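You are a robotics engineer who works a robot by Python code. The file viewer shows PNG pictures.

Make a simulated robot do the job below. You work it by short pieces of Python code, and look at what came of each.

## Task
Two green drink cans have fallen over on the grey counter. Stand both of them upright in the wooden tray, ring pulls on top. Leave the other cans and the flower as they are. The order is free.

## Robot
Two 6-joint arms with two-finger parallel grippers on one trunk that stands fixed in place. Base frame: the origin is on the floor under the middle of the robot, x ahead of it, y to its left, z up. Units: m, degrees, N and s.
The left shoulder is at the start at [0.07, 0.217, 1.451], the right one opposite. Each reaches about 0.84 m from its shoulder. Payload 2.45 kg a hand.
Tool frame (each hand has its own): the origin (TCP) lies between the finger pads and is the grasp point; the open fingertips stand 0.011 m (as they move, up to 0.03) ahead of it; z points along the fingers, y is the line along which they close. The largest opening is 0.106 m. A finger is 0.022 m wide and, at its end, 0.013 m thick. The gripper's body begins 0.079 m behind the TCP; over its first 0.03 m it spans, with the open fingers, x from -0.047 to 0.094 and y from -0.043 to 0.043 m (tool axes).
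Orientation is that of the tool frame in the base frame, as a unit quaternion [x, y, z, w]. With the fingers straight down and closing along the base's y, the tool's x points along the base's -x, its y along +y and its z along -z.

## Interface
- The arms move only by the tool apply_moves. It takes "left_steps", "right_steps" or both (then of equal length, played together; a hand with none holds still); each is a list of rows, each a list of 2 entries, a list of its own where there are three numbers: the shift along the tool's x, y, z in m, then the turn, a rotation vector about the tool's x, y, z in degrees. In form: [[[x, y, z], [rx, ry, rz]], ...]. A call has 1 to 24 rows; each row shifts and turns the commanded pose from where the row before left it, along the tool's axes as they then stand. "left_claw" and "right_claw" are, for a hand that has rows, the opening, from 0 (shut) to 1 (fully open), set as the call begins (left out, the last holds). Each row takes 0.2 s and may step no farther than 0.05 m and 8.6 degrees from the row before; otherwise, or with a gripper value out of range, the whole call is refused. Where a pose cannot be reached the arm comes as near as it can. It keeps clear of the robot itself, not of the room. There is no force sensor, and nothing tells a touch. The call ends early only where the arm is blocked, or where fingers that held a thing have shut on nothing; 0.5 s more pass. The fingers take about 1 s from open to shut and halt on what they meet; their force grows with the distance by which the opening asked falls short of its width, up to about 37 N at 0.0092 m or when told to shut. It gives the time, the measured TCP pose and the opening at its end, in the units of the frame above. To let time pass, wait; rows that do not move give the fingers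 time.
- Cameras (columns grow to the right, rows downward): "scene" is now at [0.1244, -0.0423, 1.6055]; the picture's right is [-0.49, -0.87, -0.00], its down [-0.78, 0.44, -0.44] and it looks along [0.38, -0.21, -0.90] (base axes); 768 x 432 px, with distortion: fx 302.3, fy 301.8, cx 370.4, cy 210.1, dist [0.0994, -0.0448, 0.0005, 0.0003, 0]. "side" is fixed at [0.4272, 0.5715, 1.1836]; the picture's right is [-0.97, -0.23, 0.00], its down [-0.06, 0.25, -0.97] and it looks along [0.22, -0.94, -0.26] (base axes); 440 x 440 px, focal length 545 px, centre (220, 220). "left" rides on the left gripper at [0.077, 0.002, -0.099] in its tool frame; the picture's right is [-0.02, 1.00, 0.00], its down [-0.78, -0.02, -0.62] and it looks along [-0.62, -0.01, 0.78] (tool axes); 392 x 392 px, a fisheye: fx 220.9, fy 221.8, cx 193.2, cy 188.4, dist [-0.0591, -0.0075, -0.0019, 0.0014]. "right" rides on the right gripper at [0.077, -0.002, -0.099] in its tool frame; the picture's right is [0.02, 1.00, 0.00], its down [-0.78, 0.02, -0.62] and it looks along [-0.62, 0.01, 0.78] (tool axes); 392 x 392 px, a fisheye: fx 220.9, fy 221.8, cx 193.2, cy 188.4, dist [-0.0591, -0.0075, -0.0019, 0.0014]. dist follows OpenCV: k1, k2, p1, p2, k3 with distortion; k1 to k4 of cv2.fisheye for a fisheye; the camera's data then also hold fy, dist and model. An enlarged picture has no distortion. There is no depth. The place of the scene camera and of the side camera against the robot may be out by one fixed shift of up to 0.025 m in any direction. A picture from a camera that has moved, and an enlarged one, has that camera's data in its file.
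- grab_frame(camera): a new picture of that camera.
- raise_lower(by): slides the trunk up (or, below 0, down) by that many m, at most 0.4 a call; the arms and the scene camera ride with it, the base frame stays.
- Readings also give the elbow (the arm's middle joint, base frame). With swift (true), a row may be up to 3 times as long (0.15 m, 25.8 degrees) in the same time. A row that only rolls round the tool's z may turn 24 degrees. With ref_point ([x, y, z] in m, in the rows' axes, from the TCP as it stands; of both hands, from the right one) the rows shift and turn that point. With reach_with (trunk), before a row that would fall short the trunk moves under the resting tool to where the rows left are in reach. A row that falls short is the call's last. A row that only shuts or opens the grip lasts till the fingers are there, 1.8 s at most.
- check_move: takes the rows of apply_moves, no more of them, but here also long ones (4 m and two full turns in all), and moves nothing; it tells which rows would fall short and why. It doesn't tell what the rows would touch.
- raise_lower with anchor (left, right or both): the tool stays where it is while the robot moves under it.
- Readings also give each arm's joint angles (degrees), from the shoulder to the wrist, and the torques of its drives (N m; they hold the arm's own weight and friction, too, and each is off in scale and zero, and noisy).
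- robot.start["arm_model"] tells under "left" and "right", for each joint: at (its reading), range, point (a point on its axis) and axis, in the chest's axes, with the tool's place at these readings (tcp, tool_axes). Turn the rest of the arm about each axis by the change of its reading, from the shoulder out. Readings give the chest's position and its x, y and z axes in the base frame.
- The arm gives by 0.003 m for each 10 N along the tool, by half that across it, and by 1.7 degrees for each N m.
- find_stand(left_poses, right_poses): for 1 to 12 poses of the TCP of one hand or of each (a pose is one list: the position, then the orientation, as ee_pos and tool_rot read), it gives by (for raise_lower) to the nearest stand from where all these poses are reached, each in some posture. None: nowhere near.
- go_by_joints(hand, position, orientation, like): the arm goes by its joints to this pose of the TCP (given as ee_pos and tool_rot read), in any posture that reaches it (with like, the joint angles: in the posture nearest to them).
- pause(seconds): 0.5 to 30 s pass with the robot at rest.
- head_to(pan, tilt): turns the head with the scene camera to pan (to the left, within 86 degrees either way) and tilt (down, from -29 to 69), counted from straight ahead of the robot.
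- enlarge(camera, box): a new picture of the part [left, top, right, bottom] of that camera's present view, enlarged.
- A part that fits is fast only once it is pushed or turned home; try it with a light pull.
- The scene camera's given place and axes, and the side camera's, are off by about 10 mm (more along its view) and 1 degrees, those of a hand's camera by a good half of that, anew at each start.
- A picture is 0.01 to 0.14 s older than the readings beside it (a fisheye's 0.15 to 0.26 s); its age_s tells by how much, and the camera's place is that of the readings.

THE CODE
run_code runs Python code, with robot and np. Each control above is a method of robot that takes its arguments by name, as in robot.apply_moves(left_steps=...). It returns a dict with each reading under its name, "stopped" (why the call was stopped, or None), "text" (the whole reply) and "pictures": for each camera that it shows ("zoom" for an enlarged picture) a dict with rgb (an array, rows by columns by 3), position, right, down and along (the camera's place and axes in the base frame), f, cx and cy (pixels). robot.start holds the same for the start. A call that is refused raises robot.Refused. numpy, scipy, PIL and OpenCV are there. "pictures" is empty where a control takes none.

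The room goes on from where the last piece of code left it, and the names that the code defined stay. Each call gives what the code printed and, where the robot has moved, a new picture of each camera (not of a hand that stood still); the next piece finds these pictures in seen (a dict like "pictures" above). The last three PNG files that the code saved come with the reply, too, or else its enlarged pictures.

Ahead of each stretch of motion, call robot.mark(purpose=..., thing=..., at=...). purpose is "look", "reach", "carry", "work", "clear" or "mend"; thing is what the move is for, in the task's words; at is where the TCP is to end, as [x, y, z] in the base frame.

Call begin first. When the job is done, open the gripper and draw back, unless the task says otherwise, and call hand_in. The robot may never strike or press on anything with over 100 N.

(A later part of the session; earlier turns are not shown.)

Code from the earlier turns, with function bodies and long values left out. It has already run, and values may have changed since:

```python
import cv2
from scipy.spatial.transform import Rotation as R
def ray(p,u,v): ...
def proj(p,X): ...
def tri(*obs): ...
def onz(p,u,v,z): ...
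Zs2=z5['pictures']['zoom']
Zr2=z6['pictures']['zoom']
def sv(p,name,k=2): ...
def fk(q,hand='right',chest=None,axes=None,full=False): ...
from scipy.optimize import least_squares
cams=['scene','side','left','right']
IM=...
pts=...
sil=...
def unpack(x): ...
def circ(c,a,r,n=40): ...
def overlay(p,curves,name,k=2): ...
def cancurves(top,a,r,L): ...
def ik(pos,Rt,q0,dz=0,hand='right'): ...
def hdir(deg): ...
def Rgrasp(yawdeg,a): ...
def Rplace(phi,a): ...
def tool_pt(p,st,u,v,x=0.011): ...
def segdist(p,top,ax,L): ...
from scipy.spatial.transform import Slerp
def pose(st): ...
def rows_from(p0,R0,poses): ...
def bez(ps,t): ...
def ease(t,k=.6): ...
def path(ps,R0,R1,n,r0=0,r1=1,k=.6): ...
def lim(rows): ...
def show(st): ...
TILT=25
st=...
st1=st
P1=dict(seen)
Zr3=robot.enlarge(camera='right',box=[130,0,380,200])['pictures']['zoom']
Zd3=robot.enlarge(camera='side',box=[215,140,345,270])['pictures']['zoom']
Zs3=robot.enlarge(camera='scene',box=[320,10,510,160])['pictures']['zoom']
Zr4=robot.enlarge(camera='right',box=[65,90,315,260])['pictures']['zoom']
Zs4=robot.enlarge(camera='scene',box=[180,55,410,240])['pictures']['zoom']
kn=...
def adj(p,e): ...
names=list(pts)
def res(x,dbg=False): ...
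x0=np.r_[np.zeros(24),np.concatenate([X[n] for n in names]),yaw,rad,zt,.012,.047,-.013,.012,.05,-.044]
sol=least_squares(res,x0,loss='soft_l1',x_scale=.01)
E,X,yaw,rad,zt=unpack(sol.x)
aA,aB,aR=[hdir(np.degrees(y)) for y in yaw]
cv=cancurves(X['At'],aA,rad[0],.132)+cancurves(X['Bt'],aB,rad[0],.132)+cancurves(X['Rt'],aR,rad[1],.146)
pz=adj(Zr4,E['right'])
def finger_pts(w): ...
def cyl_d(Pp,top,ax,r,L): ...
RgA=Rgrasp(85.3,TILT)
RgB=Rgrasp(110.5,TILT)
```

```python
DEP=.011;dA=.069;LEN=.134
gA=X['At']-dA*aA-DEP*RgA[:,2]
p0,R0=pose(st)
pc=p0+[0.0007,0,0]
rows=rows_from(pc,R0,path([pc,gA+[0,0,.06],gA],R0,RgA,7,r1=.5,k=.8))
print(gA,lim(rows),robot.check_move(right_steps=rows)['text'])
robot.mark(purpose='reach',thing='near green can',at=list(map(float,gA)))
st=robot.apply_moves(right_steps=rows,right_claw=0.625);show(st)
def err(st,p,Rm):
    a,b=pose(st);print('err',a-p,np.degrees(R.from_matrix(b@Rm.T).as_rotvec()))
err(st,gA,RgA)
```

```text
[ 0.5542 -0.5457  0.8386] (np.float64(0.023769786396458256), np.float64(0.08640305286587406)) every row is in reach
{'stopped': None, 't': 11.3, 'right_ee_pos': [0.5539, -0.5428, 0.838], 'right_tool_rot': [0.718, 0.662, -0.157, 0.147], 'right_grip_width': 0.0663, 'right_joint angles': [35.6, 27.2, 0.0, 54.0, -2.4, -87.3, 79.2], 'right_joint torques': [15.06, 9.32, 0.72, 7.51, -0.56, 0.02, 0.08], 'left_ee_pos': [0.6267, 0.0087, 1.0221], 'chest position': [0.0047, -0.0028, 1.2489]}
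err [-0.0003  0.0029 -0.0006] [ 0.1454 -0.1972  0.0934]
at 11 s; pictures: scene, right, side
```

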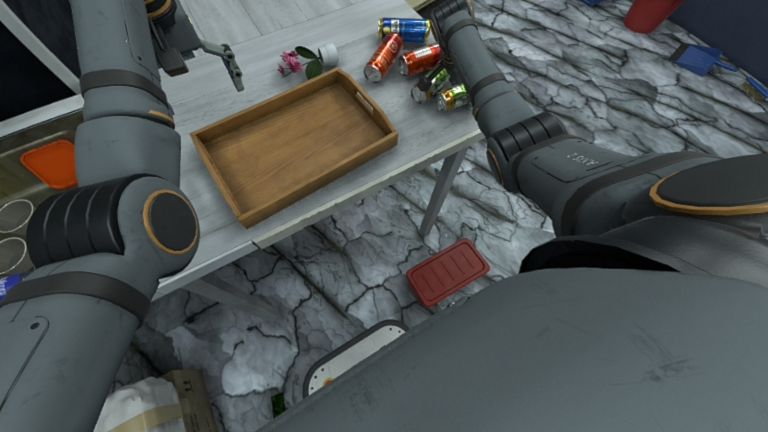

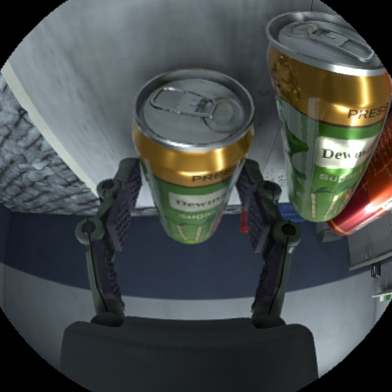

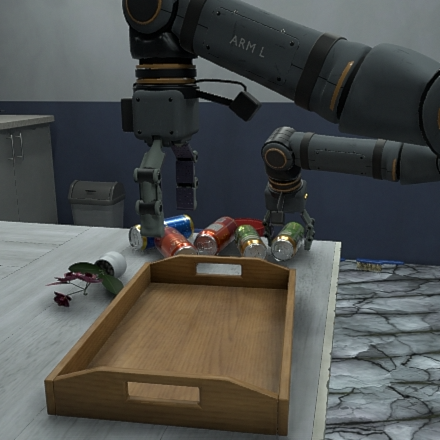

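```python
Z0=[[0,0,0],[0,0,0]]
st=robot.apply_moves(right_steps=[Z0],right_claw=0.40);show(st)
stgA=st
def rimview(name,st,top,ax):
    p=robot.grab_frame(camera='right')['pictures']['right']
    overlay(adj(p,E['right']),[circ(top,ax,.0235),circ(top-ax*.014,ax,.0262),circ(top-ax*.127,ax,.0262)],name,3);return p
PgA=rimview('z0.png',st,X['At'],aA)
pg,Rg=pose(st)
topA_t=Rg.T@(X['At']-pg);axA_t=Rg.T@aA;print(topA_t,axA_t)
ZF=.8118
RpA=Rplace(58,TILT)
baseA=np.array([.675,-.155,ZF])
plA=baseA-RpA@(topA_t-LEN*axA_t)
print('place',plA,RpA@axA_t)
abA=plA+[0,0,.018]
psA=path([pg,pg+[0,0,.17],[.56,-.45,1.0],[.64,-.22,.99],abA+[0,0,.06],abA],Rg,RpA,22,r0=.12,r1=.85)
rowsA=rows_from(pg,Rg,psA);print(lim(rowsA),robot.check_move(right_steps=rowsA)['text'])
def report(ps,q,top_t,ax_t):
    for p,Rm in ps:
        q,e=ik(p,Rm,q,-.2);print(p.round(3),'bottom',(p+Rm@(top_t-LEN*ax_t)).round(3),'cam',(p+Rm@[.094,0,-.09]).round(3),q.round(0),round(e,1))
report(psA,st['right_joint angles'],topA_t,axA_t)
```

```text
{'stopped': None, 't': 12.0, 'right_ee_pos': [0.5541, -0.543, 0.8383], 'right_tool_rot': [0.718, 0.662, -0.157, 0.147], 'right_grip_width': 0.0518, 'right_joint angles': [35.6, 27.3, 0.0, 54.0, -2.4, -87.4, 79.1], 'right_joint torques': [14.38, 8.52, 0.96, 6.11, -0.46, -0.06, 0.15], 'left_ee_pos': [0.6267, 0.009, 1.0221], 'chest position': [0.0046, -0.0026, 1.2489]}
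[ 0.0601  0.0003 -0.0172] [ 0.9075  0.001  -0.4201]
place [ 0.6698 -0.1629  0.8841] [0.0023 0.0019 1.    ]
(np.float64(0.038252941469381394), np.float64(6.944343594647999)) every row is in reach
[ 0.554 -0.543  0.856] bottom [ 0.549 -0.615  0.846] cam [ 0.564 -0.42   0.898] [ 37.  27.   0.  54.  -3. -89.  78.] 0.0
[ 0.554 -0.541  0.877] bottom [ 0.549 -0.613  0.867] cam [ 0.564 -0.418  0.919] [ 37.  28.   0.  58.  -2. -93.  78.] 0.0
[ 0.555 -0.536  0.899] bottom [ 0.549 -0.608  0.887] cam [ 0.565 -0.414  0.944] [ 37.  29.   0.  61.  -0. -96.  78.] 0.0
[ 0.556 -0.528  0.92 ] bottom [ 0.549 -0.599  0.904] cam [ 0.567 -0.41   0.973] [  38.   31.    0.   64.    5. -100.   78.] 0.0
[ 0.558 -0.515  0.939] bottom [ 0.551 -0.585  0.917] cam [ 0.57  -0.402  1.002] [  40.   32.    0.   66.   10. -104.   80.] 0.0
[ 0.562 -0.498  0.955] bottom [ 0.554 -0.564  0.927] cam [ 0.574 -0.39   1.028] [  41.   33.    0.   67.   16. -107.   83.] 0.0
[ 0.567 -0.474  0.968] bottom [ 0.558 -0.538  0.933] cam [ 0.58  -0.375  1.051] [  41.   33.    0.   69.   22. -109.   87.] 0.0
[ 0.574 -0.446  0.977] bottom [ 0.565 -0.505  0.936] cam [ 0.586 -0.356  1.07 ] [  42.   33.    0.   70.   29. -110.   92.] 0.0
[ 0.583 -0.414  0.982] bottom [ 0.574 -0.468  0.935] cam [ 0.594 -0.335  1.085] [  42.   32.    0.   72.   35. -109.   97.] 0.0
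[ 0.593 -0.378  0.985] bottom [ 0.585 -0.427  0.931] cam [ 0.602 -0.311  1.096] [  41.   30.    0.   73.   40. -108.  102.] 0.0
[ 0.604 -0.342  0.984] bottom [ 0.597 -0.384  0.925] cam [ 0.61  -0.288  1.103] [  40.   28.    0.   74.   45. -105.  107.] 0.0
[ 0.616 -0.306  0.981] bottom [ 0.609 -0.34   0.918] cam [ 0.619 -0.266  1.105] [  39.   26.    0.   75.   50. -101.  111.] 0.0
[ 0.627 -0.272  0.976] bottom [ 0.622 -0.3    0.909] cam [ 0.627 -0.246  1.104] [ 37.  24.   0.  75.  53. -96. 114.] 0.0
[ 0.638 -0.242  0.97 ] bottom [ 0.635 -0.262  0.9  ] cam [ 0.633 -0.23   1.099] [ 36.  21.   0.  74.  56. -90. 115.] 0.0
[ 0.647 -0.217  0.962] bottom [ 0.646 -0.23   0.891] cam [ 0.639 -0.217  1.092] [ 34.  19.   0.  73.  60. -85. 115.] 0.0
[ 0.655 -0.198  0.954] bottom [ 0.655 -0.204  0.881] cam [ 0.642 -0.209  1.083] [ 33.  18.   0.  71.  63. -80. 114.] 0.0
[ 0.661 -0.183  0.944] bottom [ 0.663 -0.184  0.872] cam [ 0.644 -0.205  1.072] [ 32.  16.   0.  69.  67. -75. 112.] 0.0
[ 0.665 -0.174  0.935] bottom [ 0.669 -0.169  0.862] cam [ 0.645 -0.204  1.06 ] [ 31.  15.   0.  66.  71. -72. 109.] 0.0
[ 0.668 -0.168  0.925] bottom [ 0.673 -0.16   0.853] cam [ 0.645 -0.203  1.049] [ 31.  15.   0.  64.  73. -69. 106.] 0.0
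[ 0.669 -0.164  0.916] bottom [ 0.674 -0.157  0.844] cam [ 0.647 -0.2    1.04 ] [ 31.  14.   0.  62.  73. -69. 105.] 0.0
[ 0.67  -0.163  0.908] bottom [ 0.675 -0.155  0.836] cam [ 0.648 -0.199  1.032] [ 31.  14.   0.  60.  74. -68. 103.] 0.0
[ 0.67  -0.163  0.902] bottom [ 0.675 -0.155  0.83 ] cam [ 0.648 -0.198  1.025] [ 31.  13.   0.  59.  74. -68. 102.] 0.0
at 12 s; pictures: scene, right, side, z0.png
```

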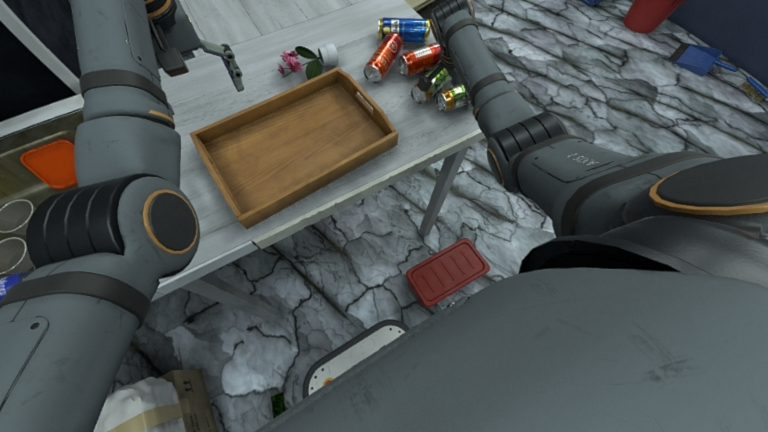

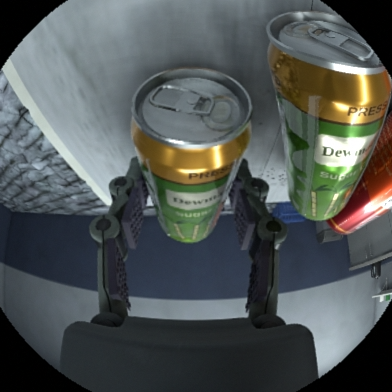

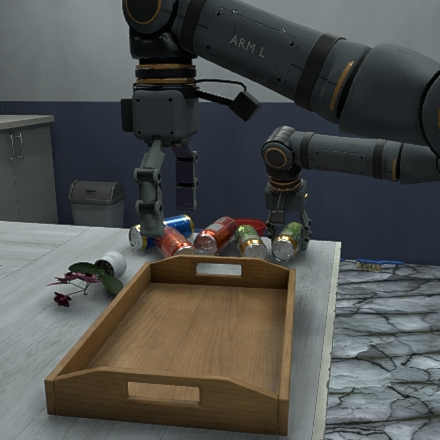

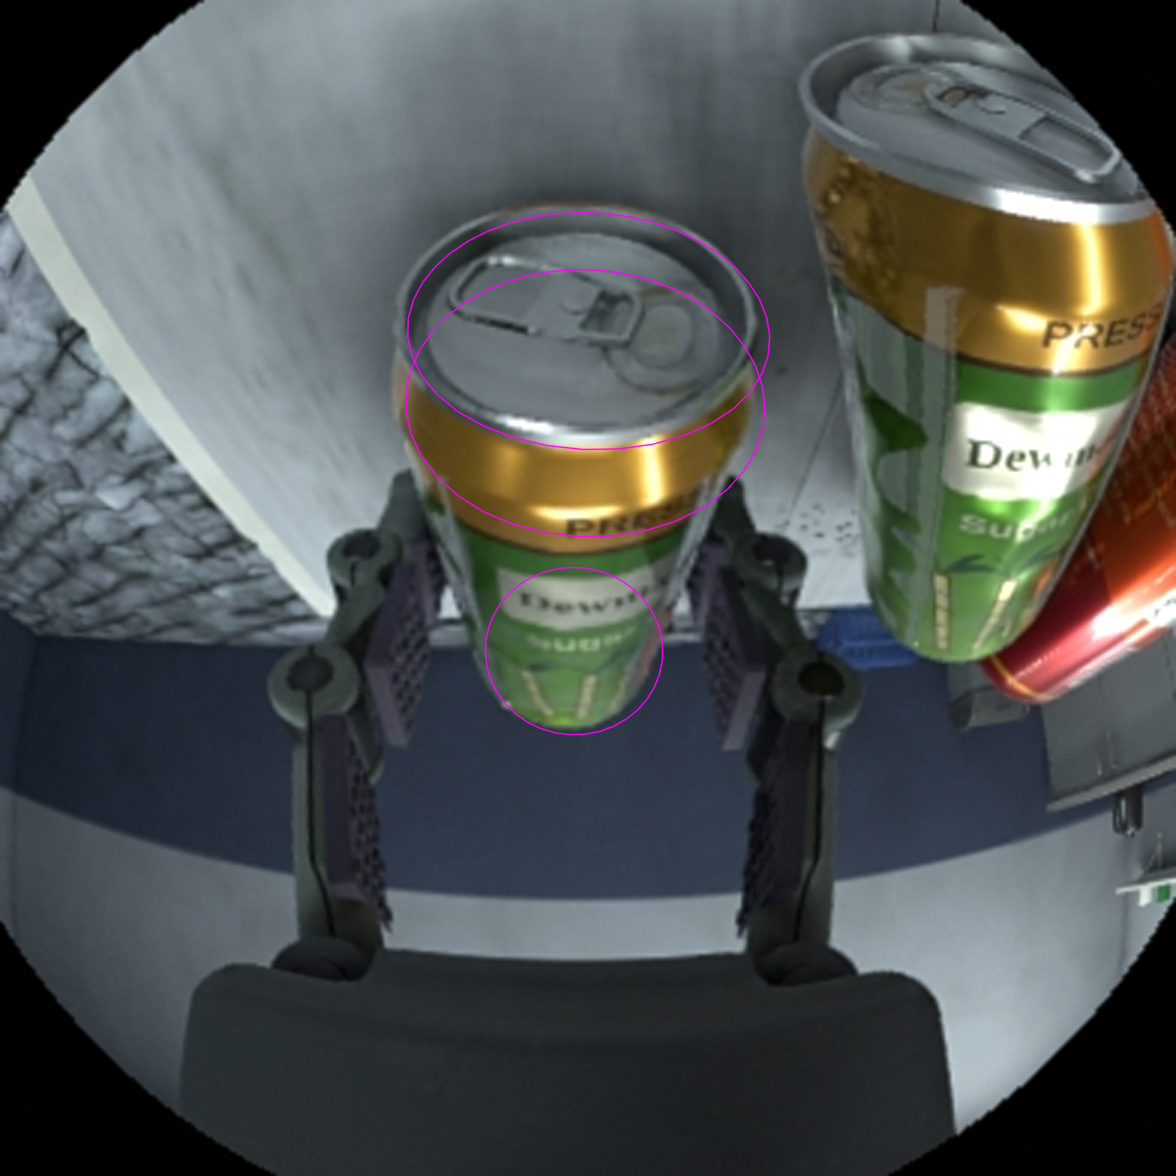

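```python
robot.mark(purpose='carry',thing='near green can',at=list(map(float,plA)))
st=robot.apply_moves(right_steps=rowsA);show(st);err(st,abA,RpA)
p,Rm=pose(st);top=p+Rm@topA_t;ax=Rm@axA_t;print(top-LEN*ax,ax)
PhA=rimview('z0.png',st,top,ax)
Zd5=robot.enlarge(camera='side',box=[110,160,290,340])['pictures']['zoom']
Zs5=robot.enlarge(camera='scene',box=[240,30,400,170])['pictures']['zoom']
cv=cancurves(top,ax,.0262,LEN)
overlay(adj(Zd5,E['side']),cv,'z1.png',2.5);overlay(adj(Zs5,E['scene']),cv,'z2.png',2)
```

```text
{'stopped': None, 't': 17.2, 'right_ee_pos': [0.6697, -0.1655, 0.8997], 'right_tool_rot': [0.739, 0.41, 0.469, -0.259], 'right_grip_width': 0.0519, 'right_joint angles': [30.5, 13.6, 0.0, 60.6, 73.7, -67.9, 102.8], 'right_joint torques': [17.8, 2.87, 0.71, 8.77, 1.69, 0.47, 0.04], 'left_ee_pos': [0.6265, 0.0083, 1.0218], 'chest position': [0.0056, -0.0015, 1.2492]}
err [-0.0001 -0.0026 -0.0024] [-0.2698  0.0487 -0.0214]
[ 0.6748 -0.158   0.8273] [0.0032 0.0066 1.    ]
at 17 s; pictures: scene, right, side, z0.png, z1.png, z2.png
```

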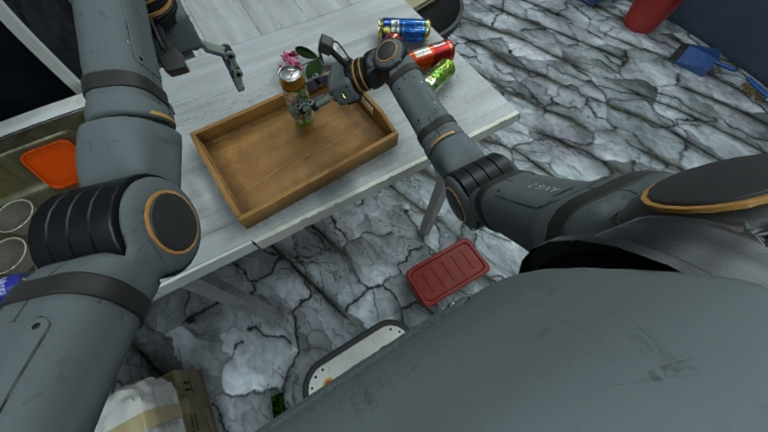

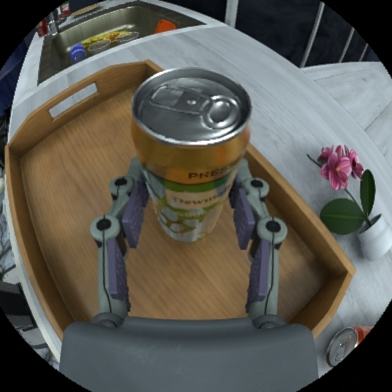

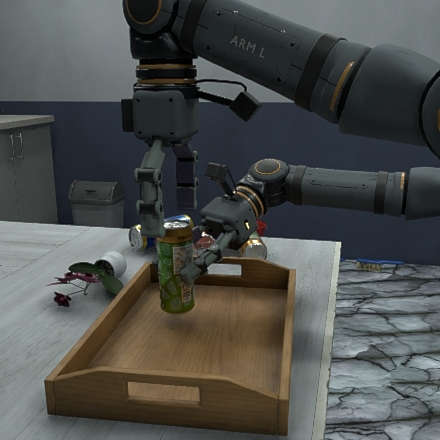

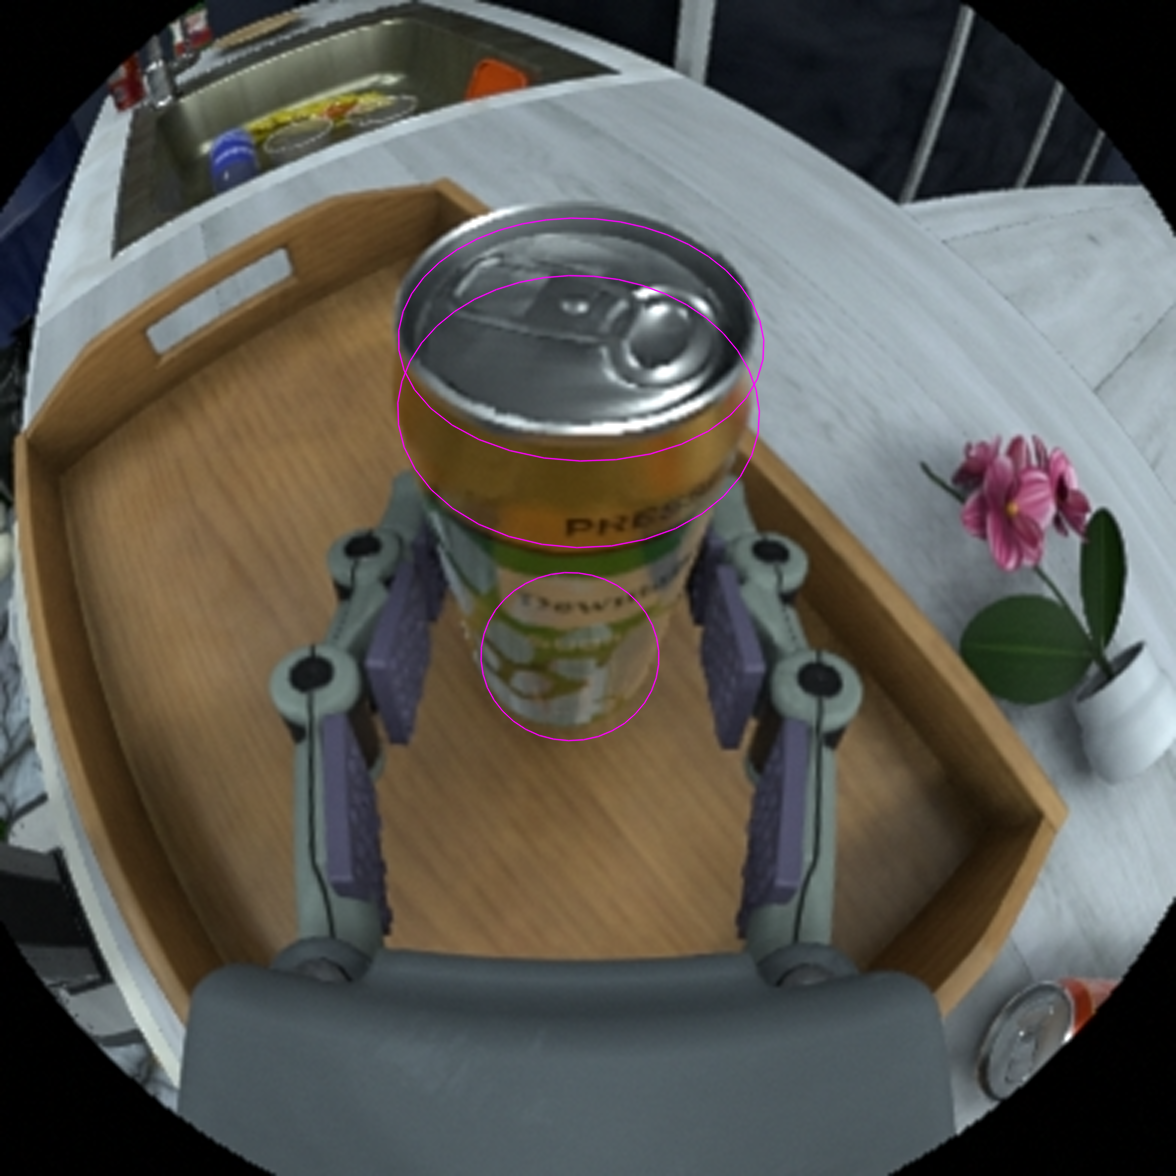

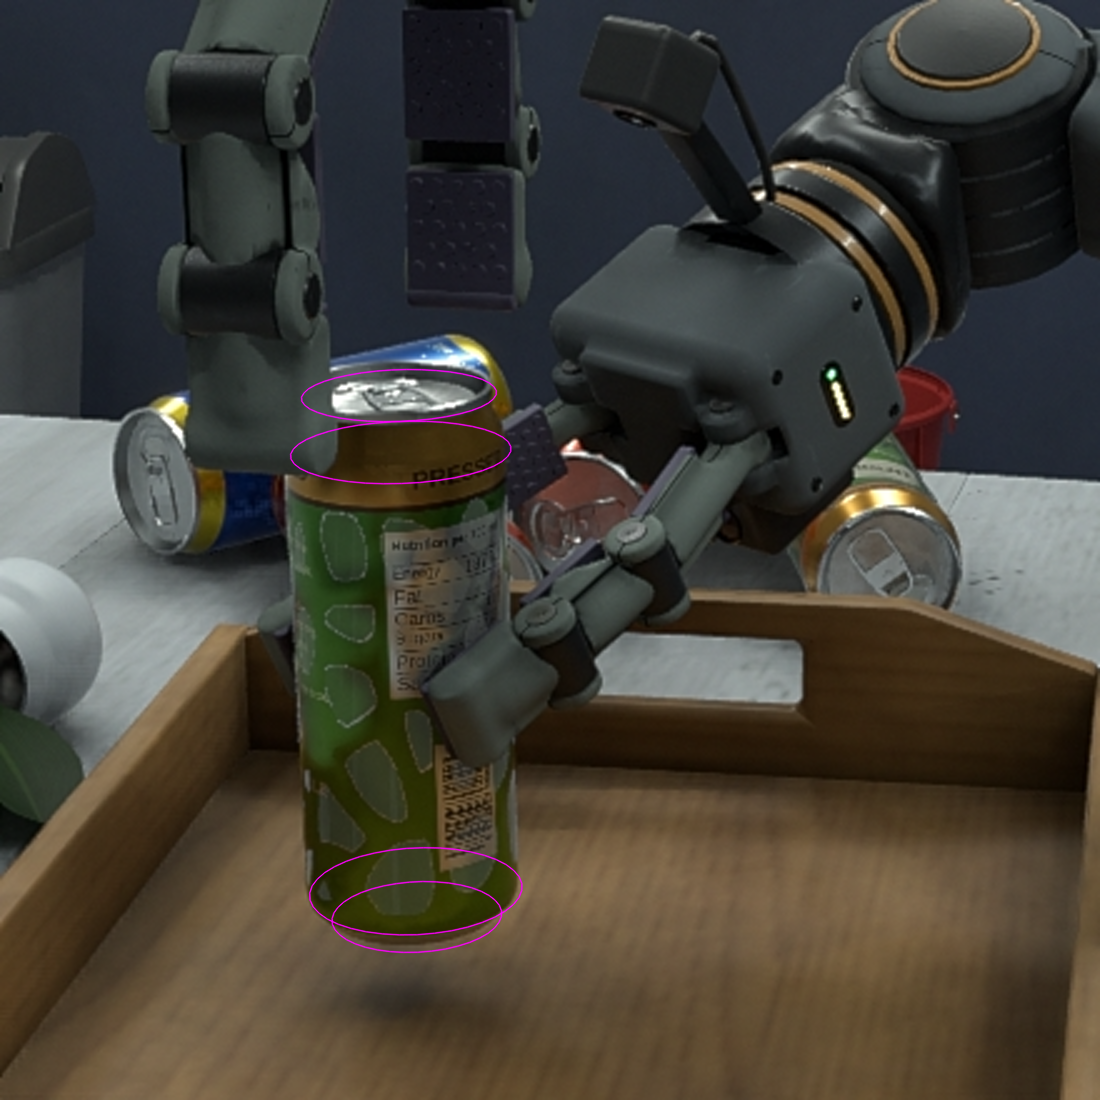

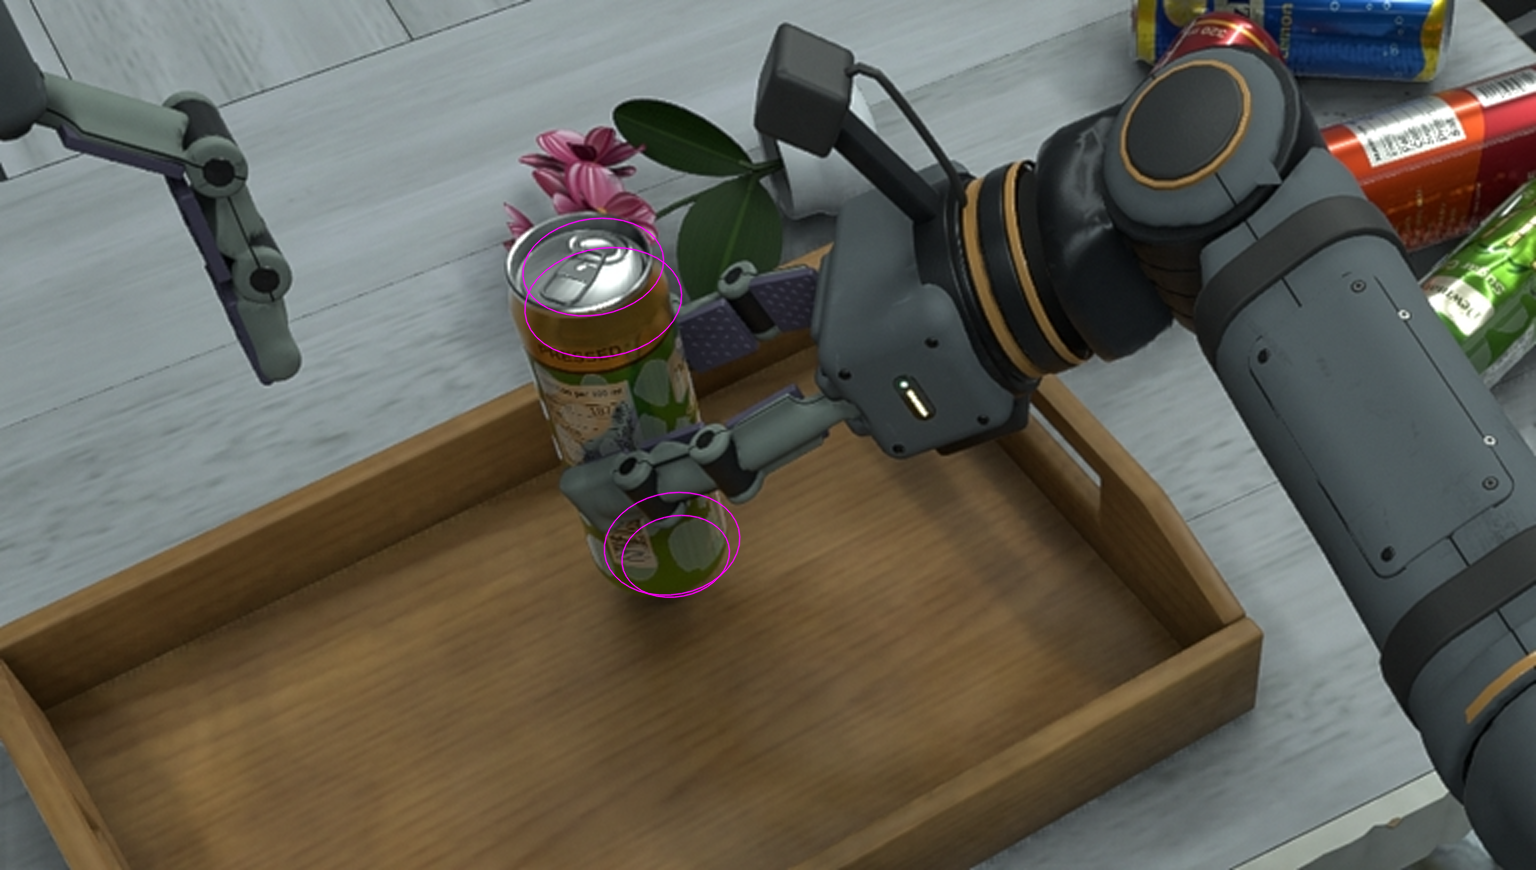

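```python
p0,R0=pose(st)
tg=p0+[0,0,-.0175]
robot.mark(purpose='carry',thing='near green can',at=list(map(float,tg)))
st=robot.apply_moves(right_steps=rows_from(p0,R0,[(p0+[0,0,-d],R0) for d in(.007,.0125,.0158,.0175)]));show(st);err(st,tg,R0)
p,Rm=pose(st);top=p+Rm@topA_t;ax=Rm@axA_t;print(top-LEN*ax,ax)
Zd6=robot.enlarge(camera='side',box=[140,265,220,345])['pictures']['zoom']
sv(Zd6,'z1.png',2)
PsA=rimview('z0.png',st,top,ax)
```

```text
{'stopped': None, 't': 18.4, 'right_ee_pos': [0.6697, -0.1627, 0.8838], 'right_tool_rot': [0.738, 0.41, 0.468, -0.26], 'right_grip_width': 0.0519, 'right_joint angles': [30.7, 13.2, 0.0, 57.3, 74.4, -66.8, 99.7], 'right_joint torques': [16.94, 2.78, 0.99, 9.0, 1.73, 0.39, 0.09], 'left_ee_pos': [0.6266, 0.0084, 1.0218], 'chest position': [0.0057, -0.0015, 1.2492]}
err [0.     0.0028 0.0016] [0.0674 0.0779 0.1304]
[ 0.6747 -0.1551  0.8115] [0.0045 0.0054 1.    ]
at 18 s; pictures: scene, right, side, z1.png, z0.png
```

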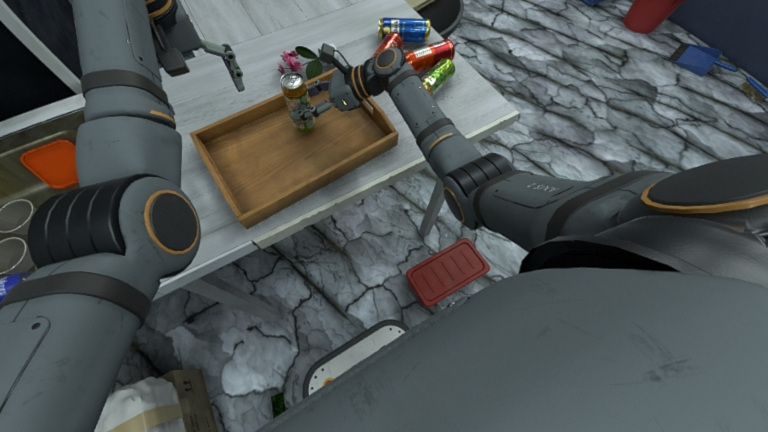

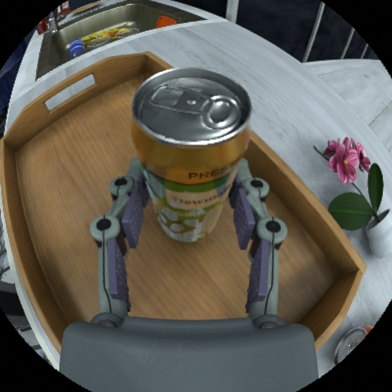

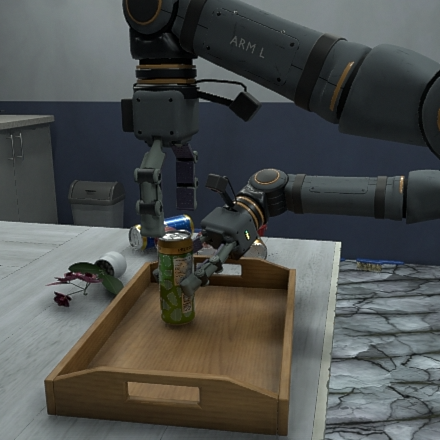

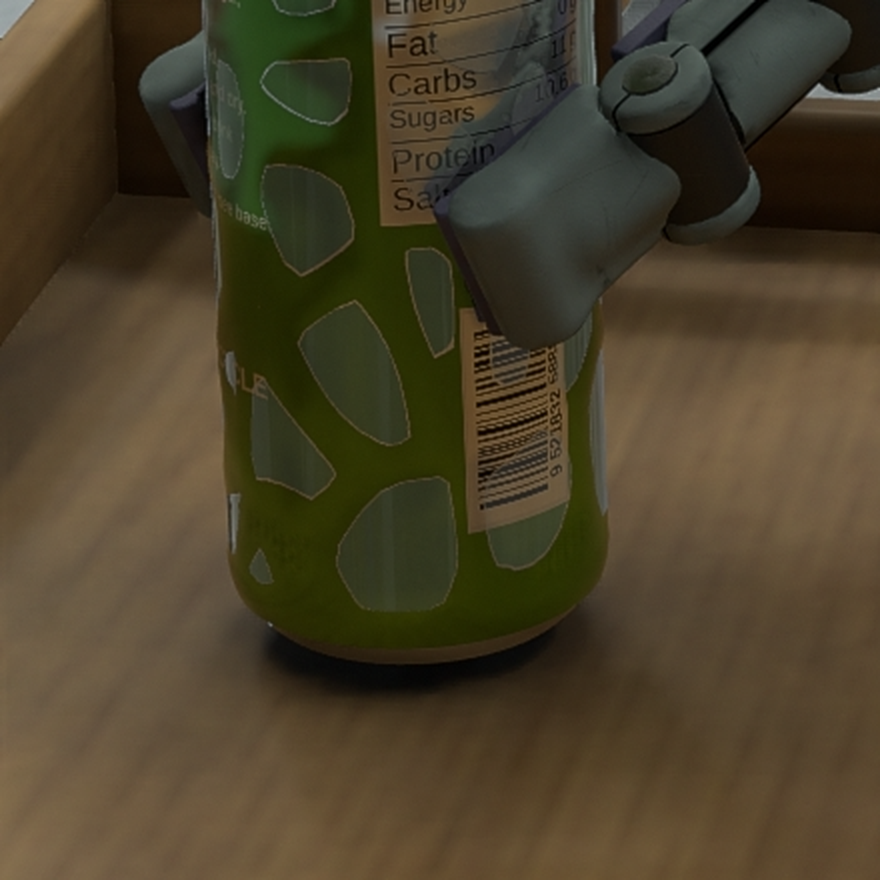

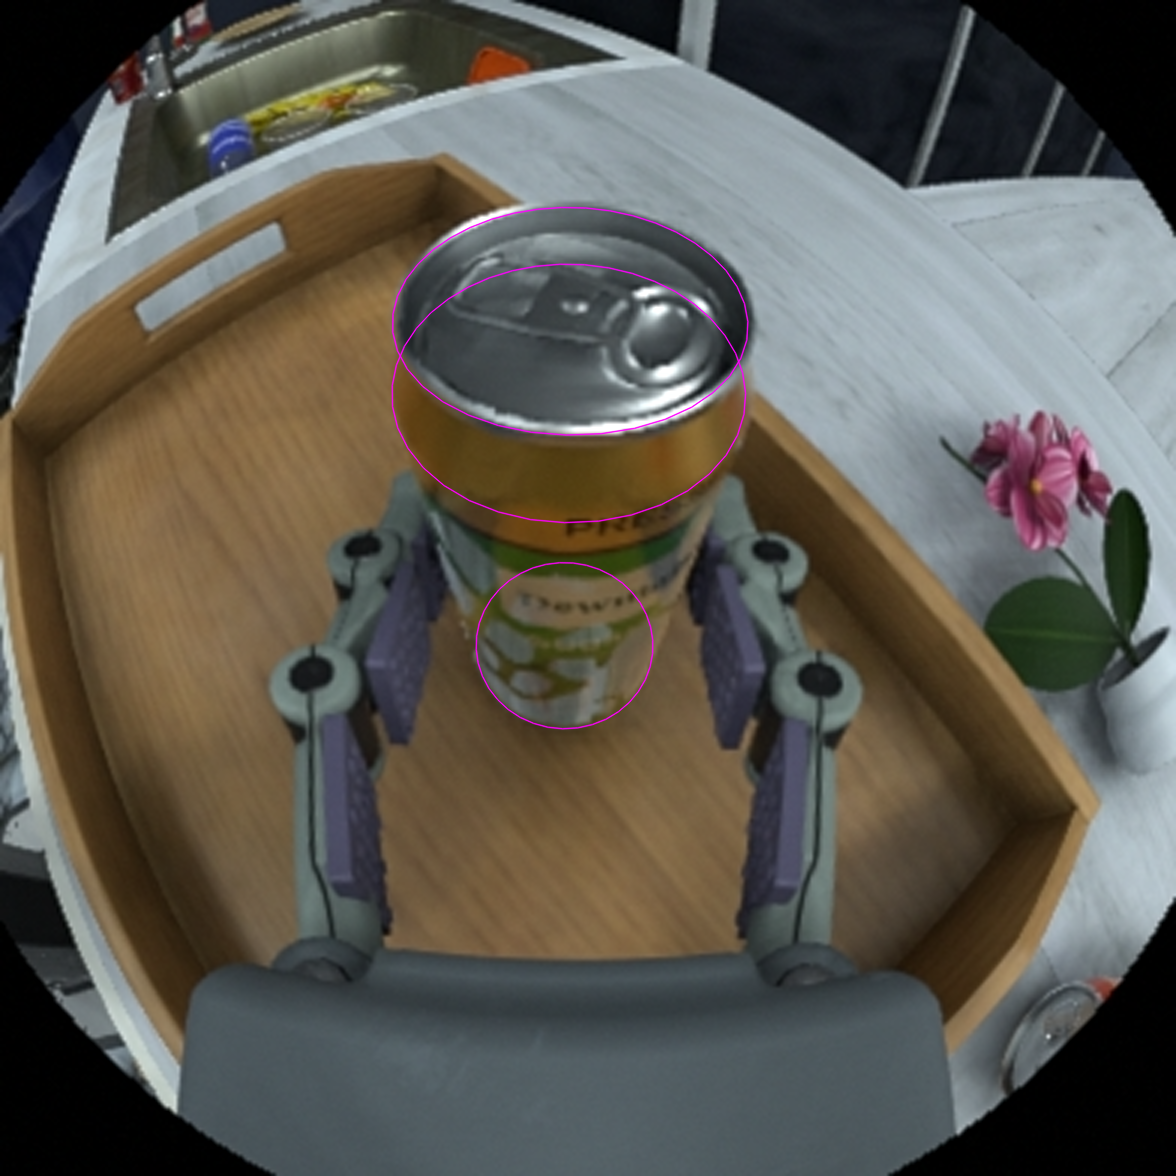

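```python
p0,R0=pose(st)
st=robot.apply_moves(right_steps=rows_from(p0,R0,[(p0+[0,0,-d],R0) for d in(.0015,.0025)]));show(st)
p,Rm=pose(st);top=p+Rm@topA_t;ax=Rm@axA_t;print(top-LEN*ax,ax)
Zd7=robot.enlarge(camera='side',box=[140,265,220,345])['pictures']['zoom']
sv(Zd7,'z1.png',2)
def shift(a,b,box):
    l,t,r,bt=box;g=lambda z:cv2.cvtColor(z['rgb'],cv2.COLOR_RGB2GRAY)[t:bt,l:r].astype(np.float32)
    return cv2.phaseCorrelate(g(a),g(b),cv2.createHanningWindow((r-l,bt-t),cv2.CV_32F))
print(shift(Zd6,Zd7,(120,190,300,320)),shift(Zd6,Zd7,(295,5,400,125)))
```

```text
{'stopped': None, 't': 19.2, 'right_ee_pos': [0.6707, -0.1635, 0.8809], 'right_tool_rot': [0.738, 0.41, 0.468, -0.26], 'right_grip_width': 0.0519, 'right_joint angles': [30.8, 13.0, 0.0, 56.8, 74.5, -66.7, 99.2], 'right_joint torques': [17.97, 2.94, 0.86, 9.04, 1.59, 0.36, 0.04], 'left_ee_pos': [0.6266, 0.0084, 1.0218], 'chest position': [0.0057, -0.0015, 1.2492]}
[ 0.6757 -0.1559  0.8086] [0.0045 0.0054 1.    ]
((0.33006482649059876, 9.668469610781173), 0.9280754296573592) ((0.24245645712505137, 9.188679938755257), 0.8872515531233799)
at 19 s; pictures: scene, side, z1.png
```

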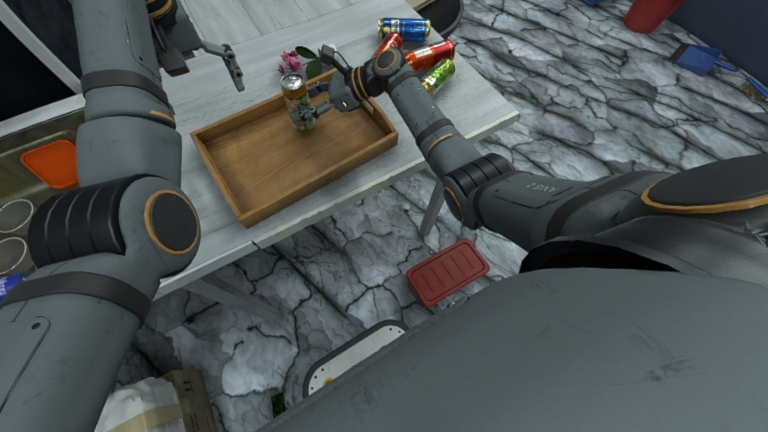

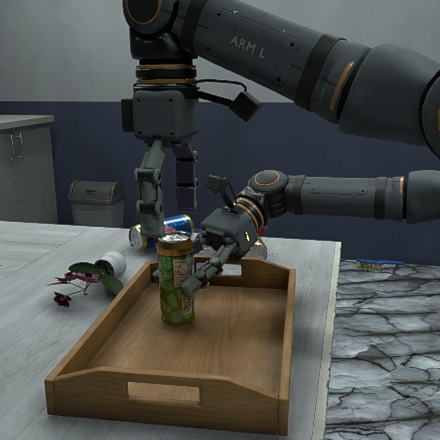

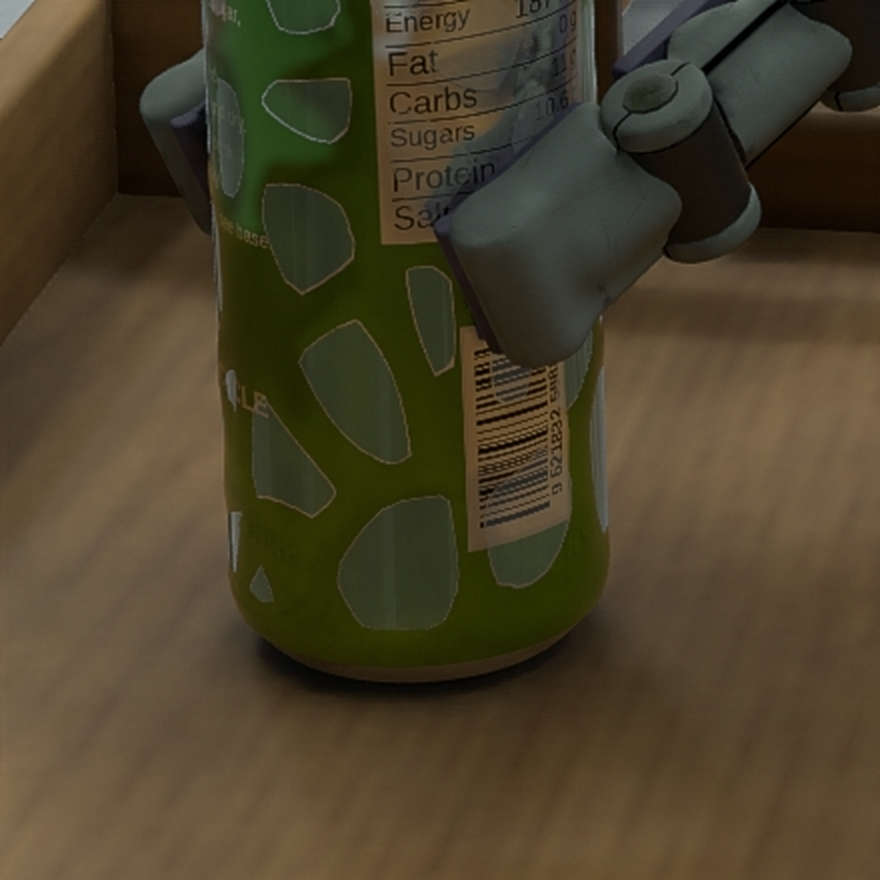

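```python
p0,R0=pose(st)
robot.mark(purpose='clear',thing='near green can',at=list(map(float,p0+[0,0,-.001])))
st=robot.apply_moves(right_steps=rows_from(p0,R0,[(p0+[0,0,-.0012],R0)])+[Z0],right_claw=0.8);show(st)
Zd8=robot.enlarge(camera='side',box=[140,265,220,345])['pictures']['zoom']
sv(Zd8,'z1.png',2);print(shift(Zd7,Zd8,(120,190,300,320)))
dB=.058
gB=X['Bt']-dB*aB-DEP*RgB[:,2]
preB=gB+[0,0,.07]
p0,R0=pose(st);h=hdir(58)
back=p0-.05*h+[0,0,.025]
ps1=[(p0+(back-p0)*s,R0) for s in(.2,.55,1)]
n=19;sl=Slerp([0,1],R.from_matrix([R0,RgB]))
cp=[back,back-.06*h+[0,0,.04],[.61,-.38,1.0],preB+[0,0,.075],preB]
ps2=[(bez(cp,(lambda t:t+.55*t*t*(1-t))(i/n)),sl(ease(i/n/.92,.4)).as_matrix()) for i in range(1,n+1)]
rowsB=rows_from(p0,R0,ps1+ps2);print(lim(rowsB),robot.check_move(right_steps=rowsB)['text'])
report(ps1+ps2,st['right_joint angles'],np.array([0,0,.027]),np.zeros(3))
```

```text
{'stopped': None, 't': 19.9, 'right_ee_pos': [0.6692, -0.1641, 0.8789], 'right_tool_rot': [0.738, 0.41, 0.468, -0.261], 'right_grip_width': 0.0851, 'right_joint angles': [30.8, 13.1, 0.0, 56.6, 74.7, -66.7, 99.0], 'right_joint torques': [15.6, 4.0, 0.83, 7.94, 1.23, 0.19, 0.12], 'left_ee_pos': [0.6264, 0.0083, 1.0218], 'chest position': [0.0053, -0.0015, 1.2492]}
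((0.052158492584766236, 6.260415978124151), 0.9464141514468095)
(np.float64(0.025155764746872634), np.float64(6.933547025141711)) every row is in reach
[ 0.664 -0.173  0.884] bottom [ 0.677 -0.152  0.872] cam [ 0.642 -0.208  1.007] [ 31.  14.   0.  56.  76. -67.  99.] 0.0
[ 0.655 -0.187  0.893] bottom [ 0.668 -0.167  0.881] cam [ 0.633 -0.223  1.016] [ 29.  17.   0.  60.  77. -69. 101.] 0.0
[ 0.643 -0.207  0.904] bottom [ 0.656 -0.186  0.892] cam [ 0.621 -0.242  1.027] [ 26.  20.   0.  64.  80. -70. 103.] 0.0
[ 0.636 -0.219  0.913] bottom [ 0.649 -0.198  0.9  ] cam [ 0.616 -0.247  1.038] [ 26.  22.   0.  67.  78. -73. 104.] 0.0
[ 0.631 -0.234  0.922] bottom [ 0.642 -0.214  0.908] cam [ 0.612 -0.254  1.05 ] [ 27.  24.   0.  69.  75. -76. 105.] 0.0
[ 0.626 -0.252  0.932] bottom [ 0.637 -0.233  0.916] cam [ 0.609 -0.262  1.061] [ 28.  26.   0.  71.  72. -80. 105.] 0.0
[ 0.623 -0.272  0.942] bottom [ 0.632 -0.254  0.924] cam [ 0.607 -0.271  1.071] [ 31.  27.   0.  71.  69. -84. 104.] 0.0
[ 0.62  -0.294  0.951] bottom [ 0.629 -0.278  0.931] cam [ 0.605 -0.281  1.079] [ 33.  29.   0.  70.  66. -89. 102.] 0.0
[ 0.618 -0.318  0.958] bottom [ 0.626 -0.303  0.937] cam [ 0.604 -0.292  1.085] [ 36.  30.   0.  69.  61. -93.  99.] 0.0
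[ 0.617 -0.342  0.965] bottom [ 0.624 -0.329  0.942] cam [ 0.603 -0.304  1.088] [ 39.  30.   0.  67.  55. -97.  95.] 0.0
[ 0.617 -0.366  0.969] bottom [ 0.623 -0.355  0.945] cam [ 0.602 -0.315  1.088] [  42.   30.    0.   65.   49. -100.   90.] 0.0
[ 0.618 -0.389  0.971] bottom [ 0.623 -0.381  0.946] cam [ 0.601 -0.326  1.084] [  45.   30.    0.   62.   42. -102.   84.] 0.0
[ 0.619 -0.411  0.971] bottom [ 0.623 -0.406  0.945] cam [ 0.6   -0.337  1.077] [  47.   30.    0.   60.   35. -102.   78.] 0.0
[ 0.62  -0.431  0.969] bottom [ 0.624 -0.428  0.943] cam [ 0.598 -0.347  1.066] [  49.   29.    0.   58.   28. -102.   73.] 0.0
[ 0.621 -0.448  0.965] bottom [ 0.625 -0.448  0.938] cam [ 0.596 -0.356  1.053] [  49.   28.    0.   57.   22. -101.   68.] 0.0
[ 0.622 -0.463  0.959] bottom [ 0.626 -0.465  0.932] cam [ 0.594 -0.363  1.038] [ 49.  27.   0.  56.  16. -99.  64.] 0.0
[ 0.624 -0.474  0.951] bottom [ 0.627 -0.479  0.925] cam [ 0.592 -0.369  1.021] [ 49.  26.   0.  56.  10. -97.  61.] 0.0
[ 0.625 -0.483  0.943] bottom [ 0.628 -0.49   0.917] cam [ 0.589 -0.374  1.003] [ 47.  25.   0.  56.   6. -94.  58.] 0.0
[ 0.625 -0.489  0.934] bottom [ 0.629 -0.498  0.908] cam [ 0.586 -0.377  0.986] [ 46.  24.   0.  57.   1. -92.  57.] 0.0
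[ 0.626 -0.493  0.925] bottom [ 0.63  -0.503  0.9  ] cam [ 0.584 -0.378  0.97 ] [ 45.  23.   0.  57.  -3. -90.  55.] 0.0
[ 0.626 -0.495  0.916] bottom [ 0.63  -0.506  0.891] cam [ 0.583 -0.379  0.958] [ 44.  23.   0.  56.  -4. -88.  55.] 0.0
[ 0.626 -0.495  0.908] bottom [ 0.63  -0.506  0.884] cam [ 0.583 -0.38   0.95 ] [ 44.  22.   0.  55.  -4. -87.  55.] 0.0
at 20 s; pictures: scene, right, side, z1.png
```

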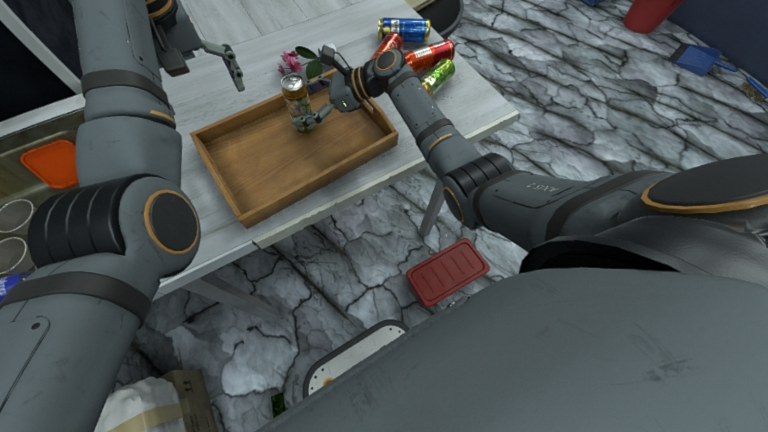

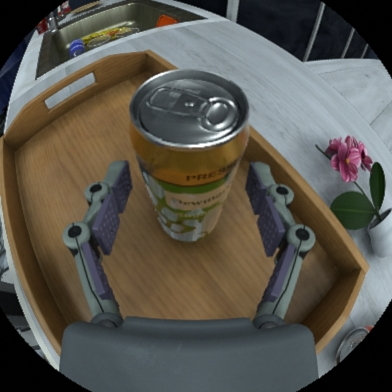

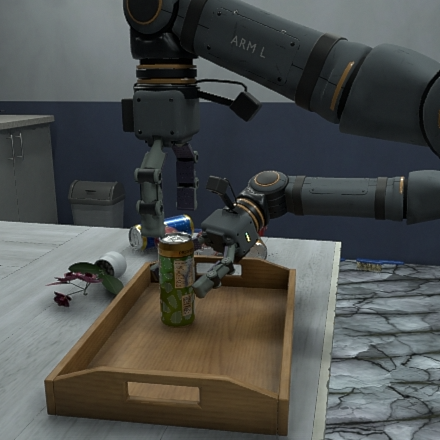

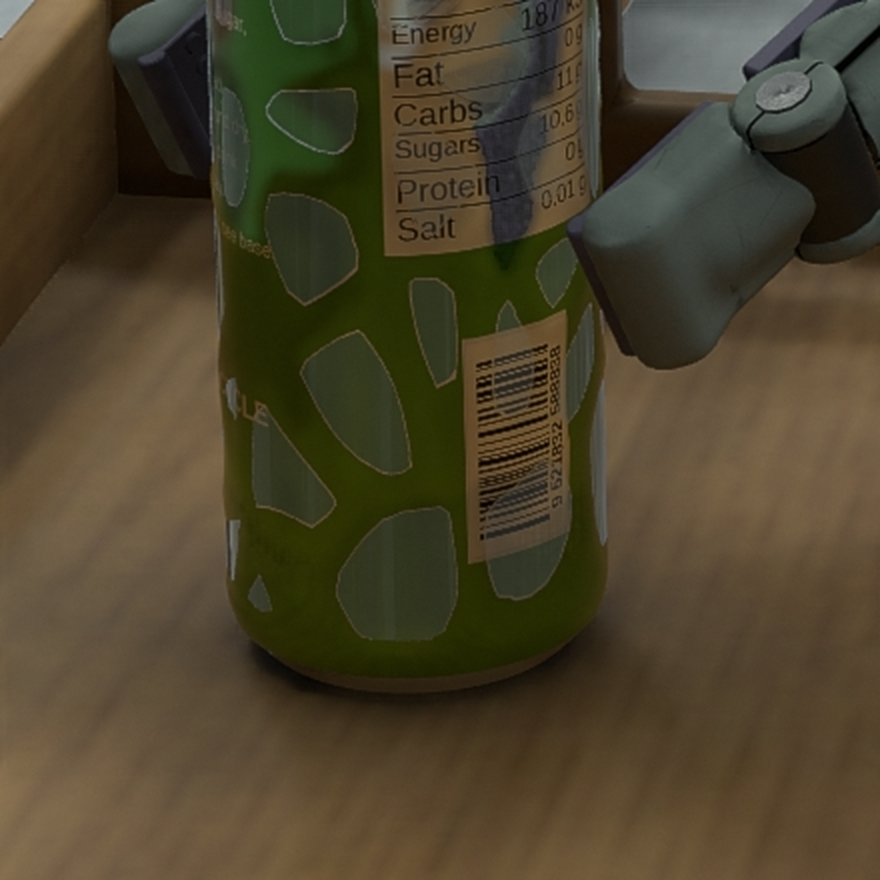

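```python
robot.mark(purpose='clear',thing='near green can',at=list(map(float,back)))
st=robot.apply_moves(right_steps=rowsB[:3])
if st['stopped'] is None:
    robot.mark(purpose='reach',thing='second green can',at=list(map(float,gB)))
    st=robot.apply_moves(right_steps=rowsB[3:],right_claw=0.625)
show(st);err(st,preB,RgB)
cv=cancurves(X['Bt'],aB,rad[0],.134)+cancurves(X['Rt'],aR,rad[1],.146)
PB=robot.grab_frame(camera='right')['pictures']['right']
overlay(adj(PB,E['right']),cv,'z0.png',3)
```

```text
{'stopped': None, 't': 25.4, 'right_ee_pos': [0.6244, -0.4945, 0.9087], 'right_tool_rot': [0.558, 0.801, -0.125, 0.177], 'right_grip_width': 0.0658, 'right_joint angles': [42.4, 22.7, 0.0, 58.5, -4.0, -88.6, 55.7], 'right_joint torques': [16.54, 6.18, 0.58, 7.65, -0.41, 0.41, 0.18], 'left_ee_pos': [0.6265, 0.0084, 1.0219], 'chest position': [0.0055, -0.002, 1.2492]}
err [-0.0016  0.0008  0.0005] [-0.0822  0.1356 -0.2589]
at 25 s; pictures: scene, right, side, z0.png
```

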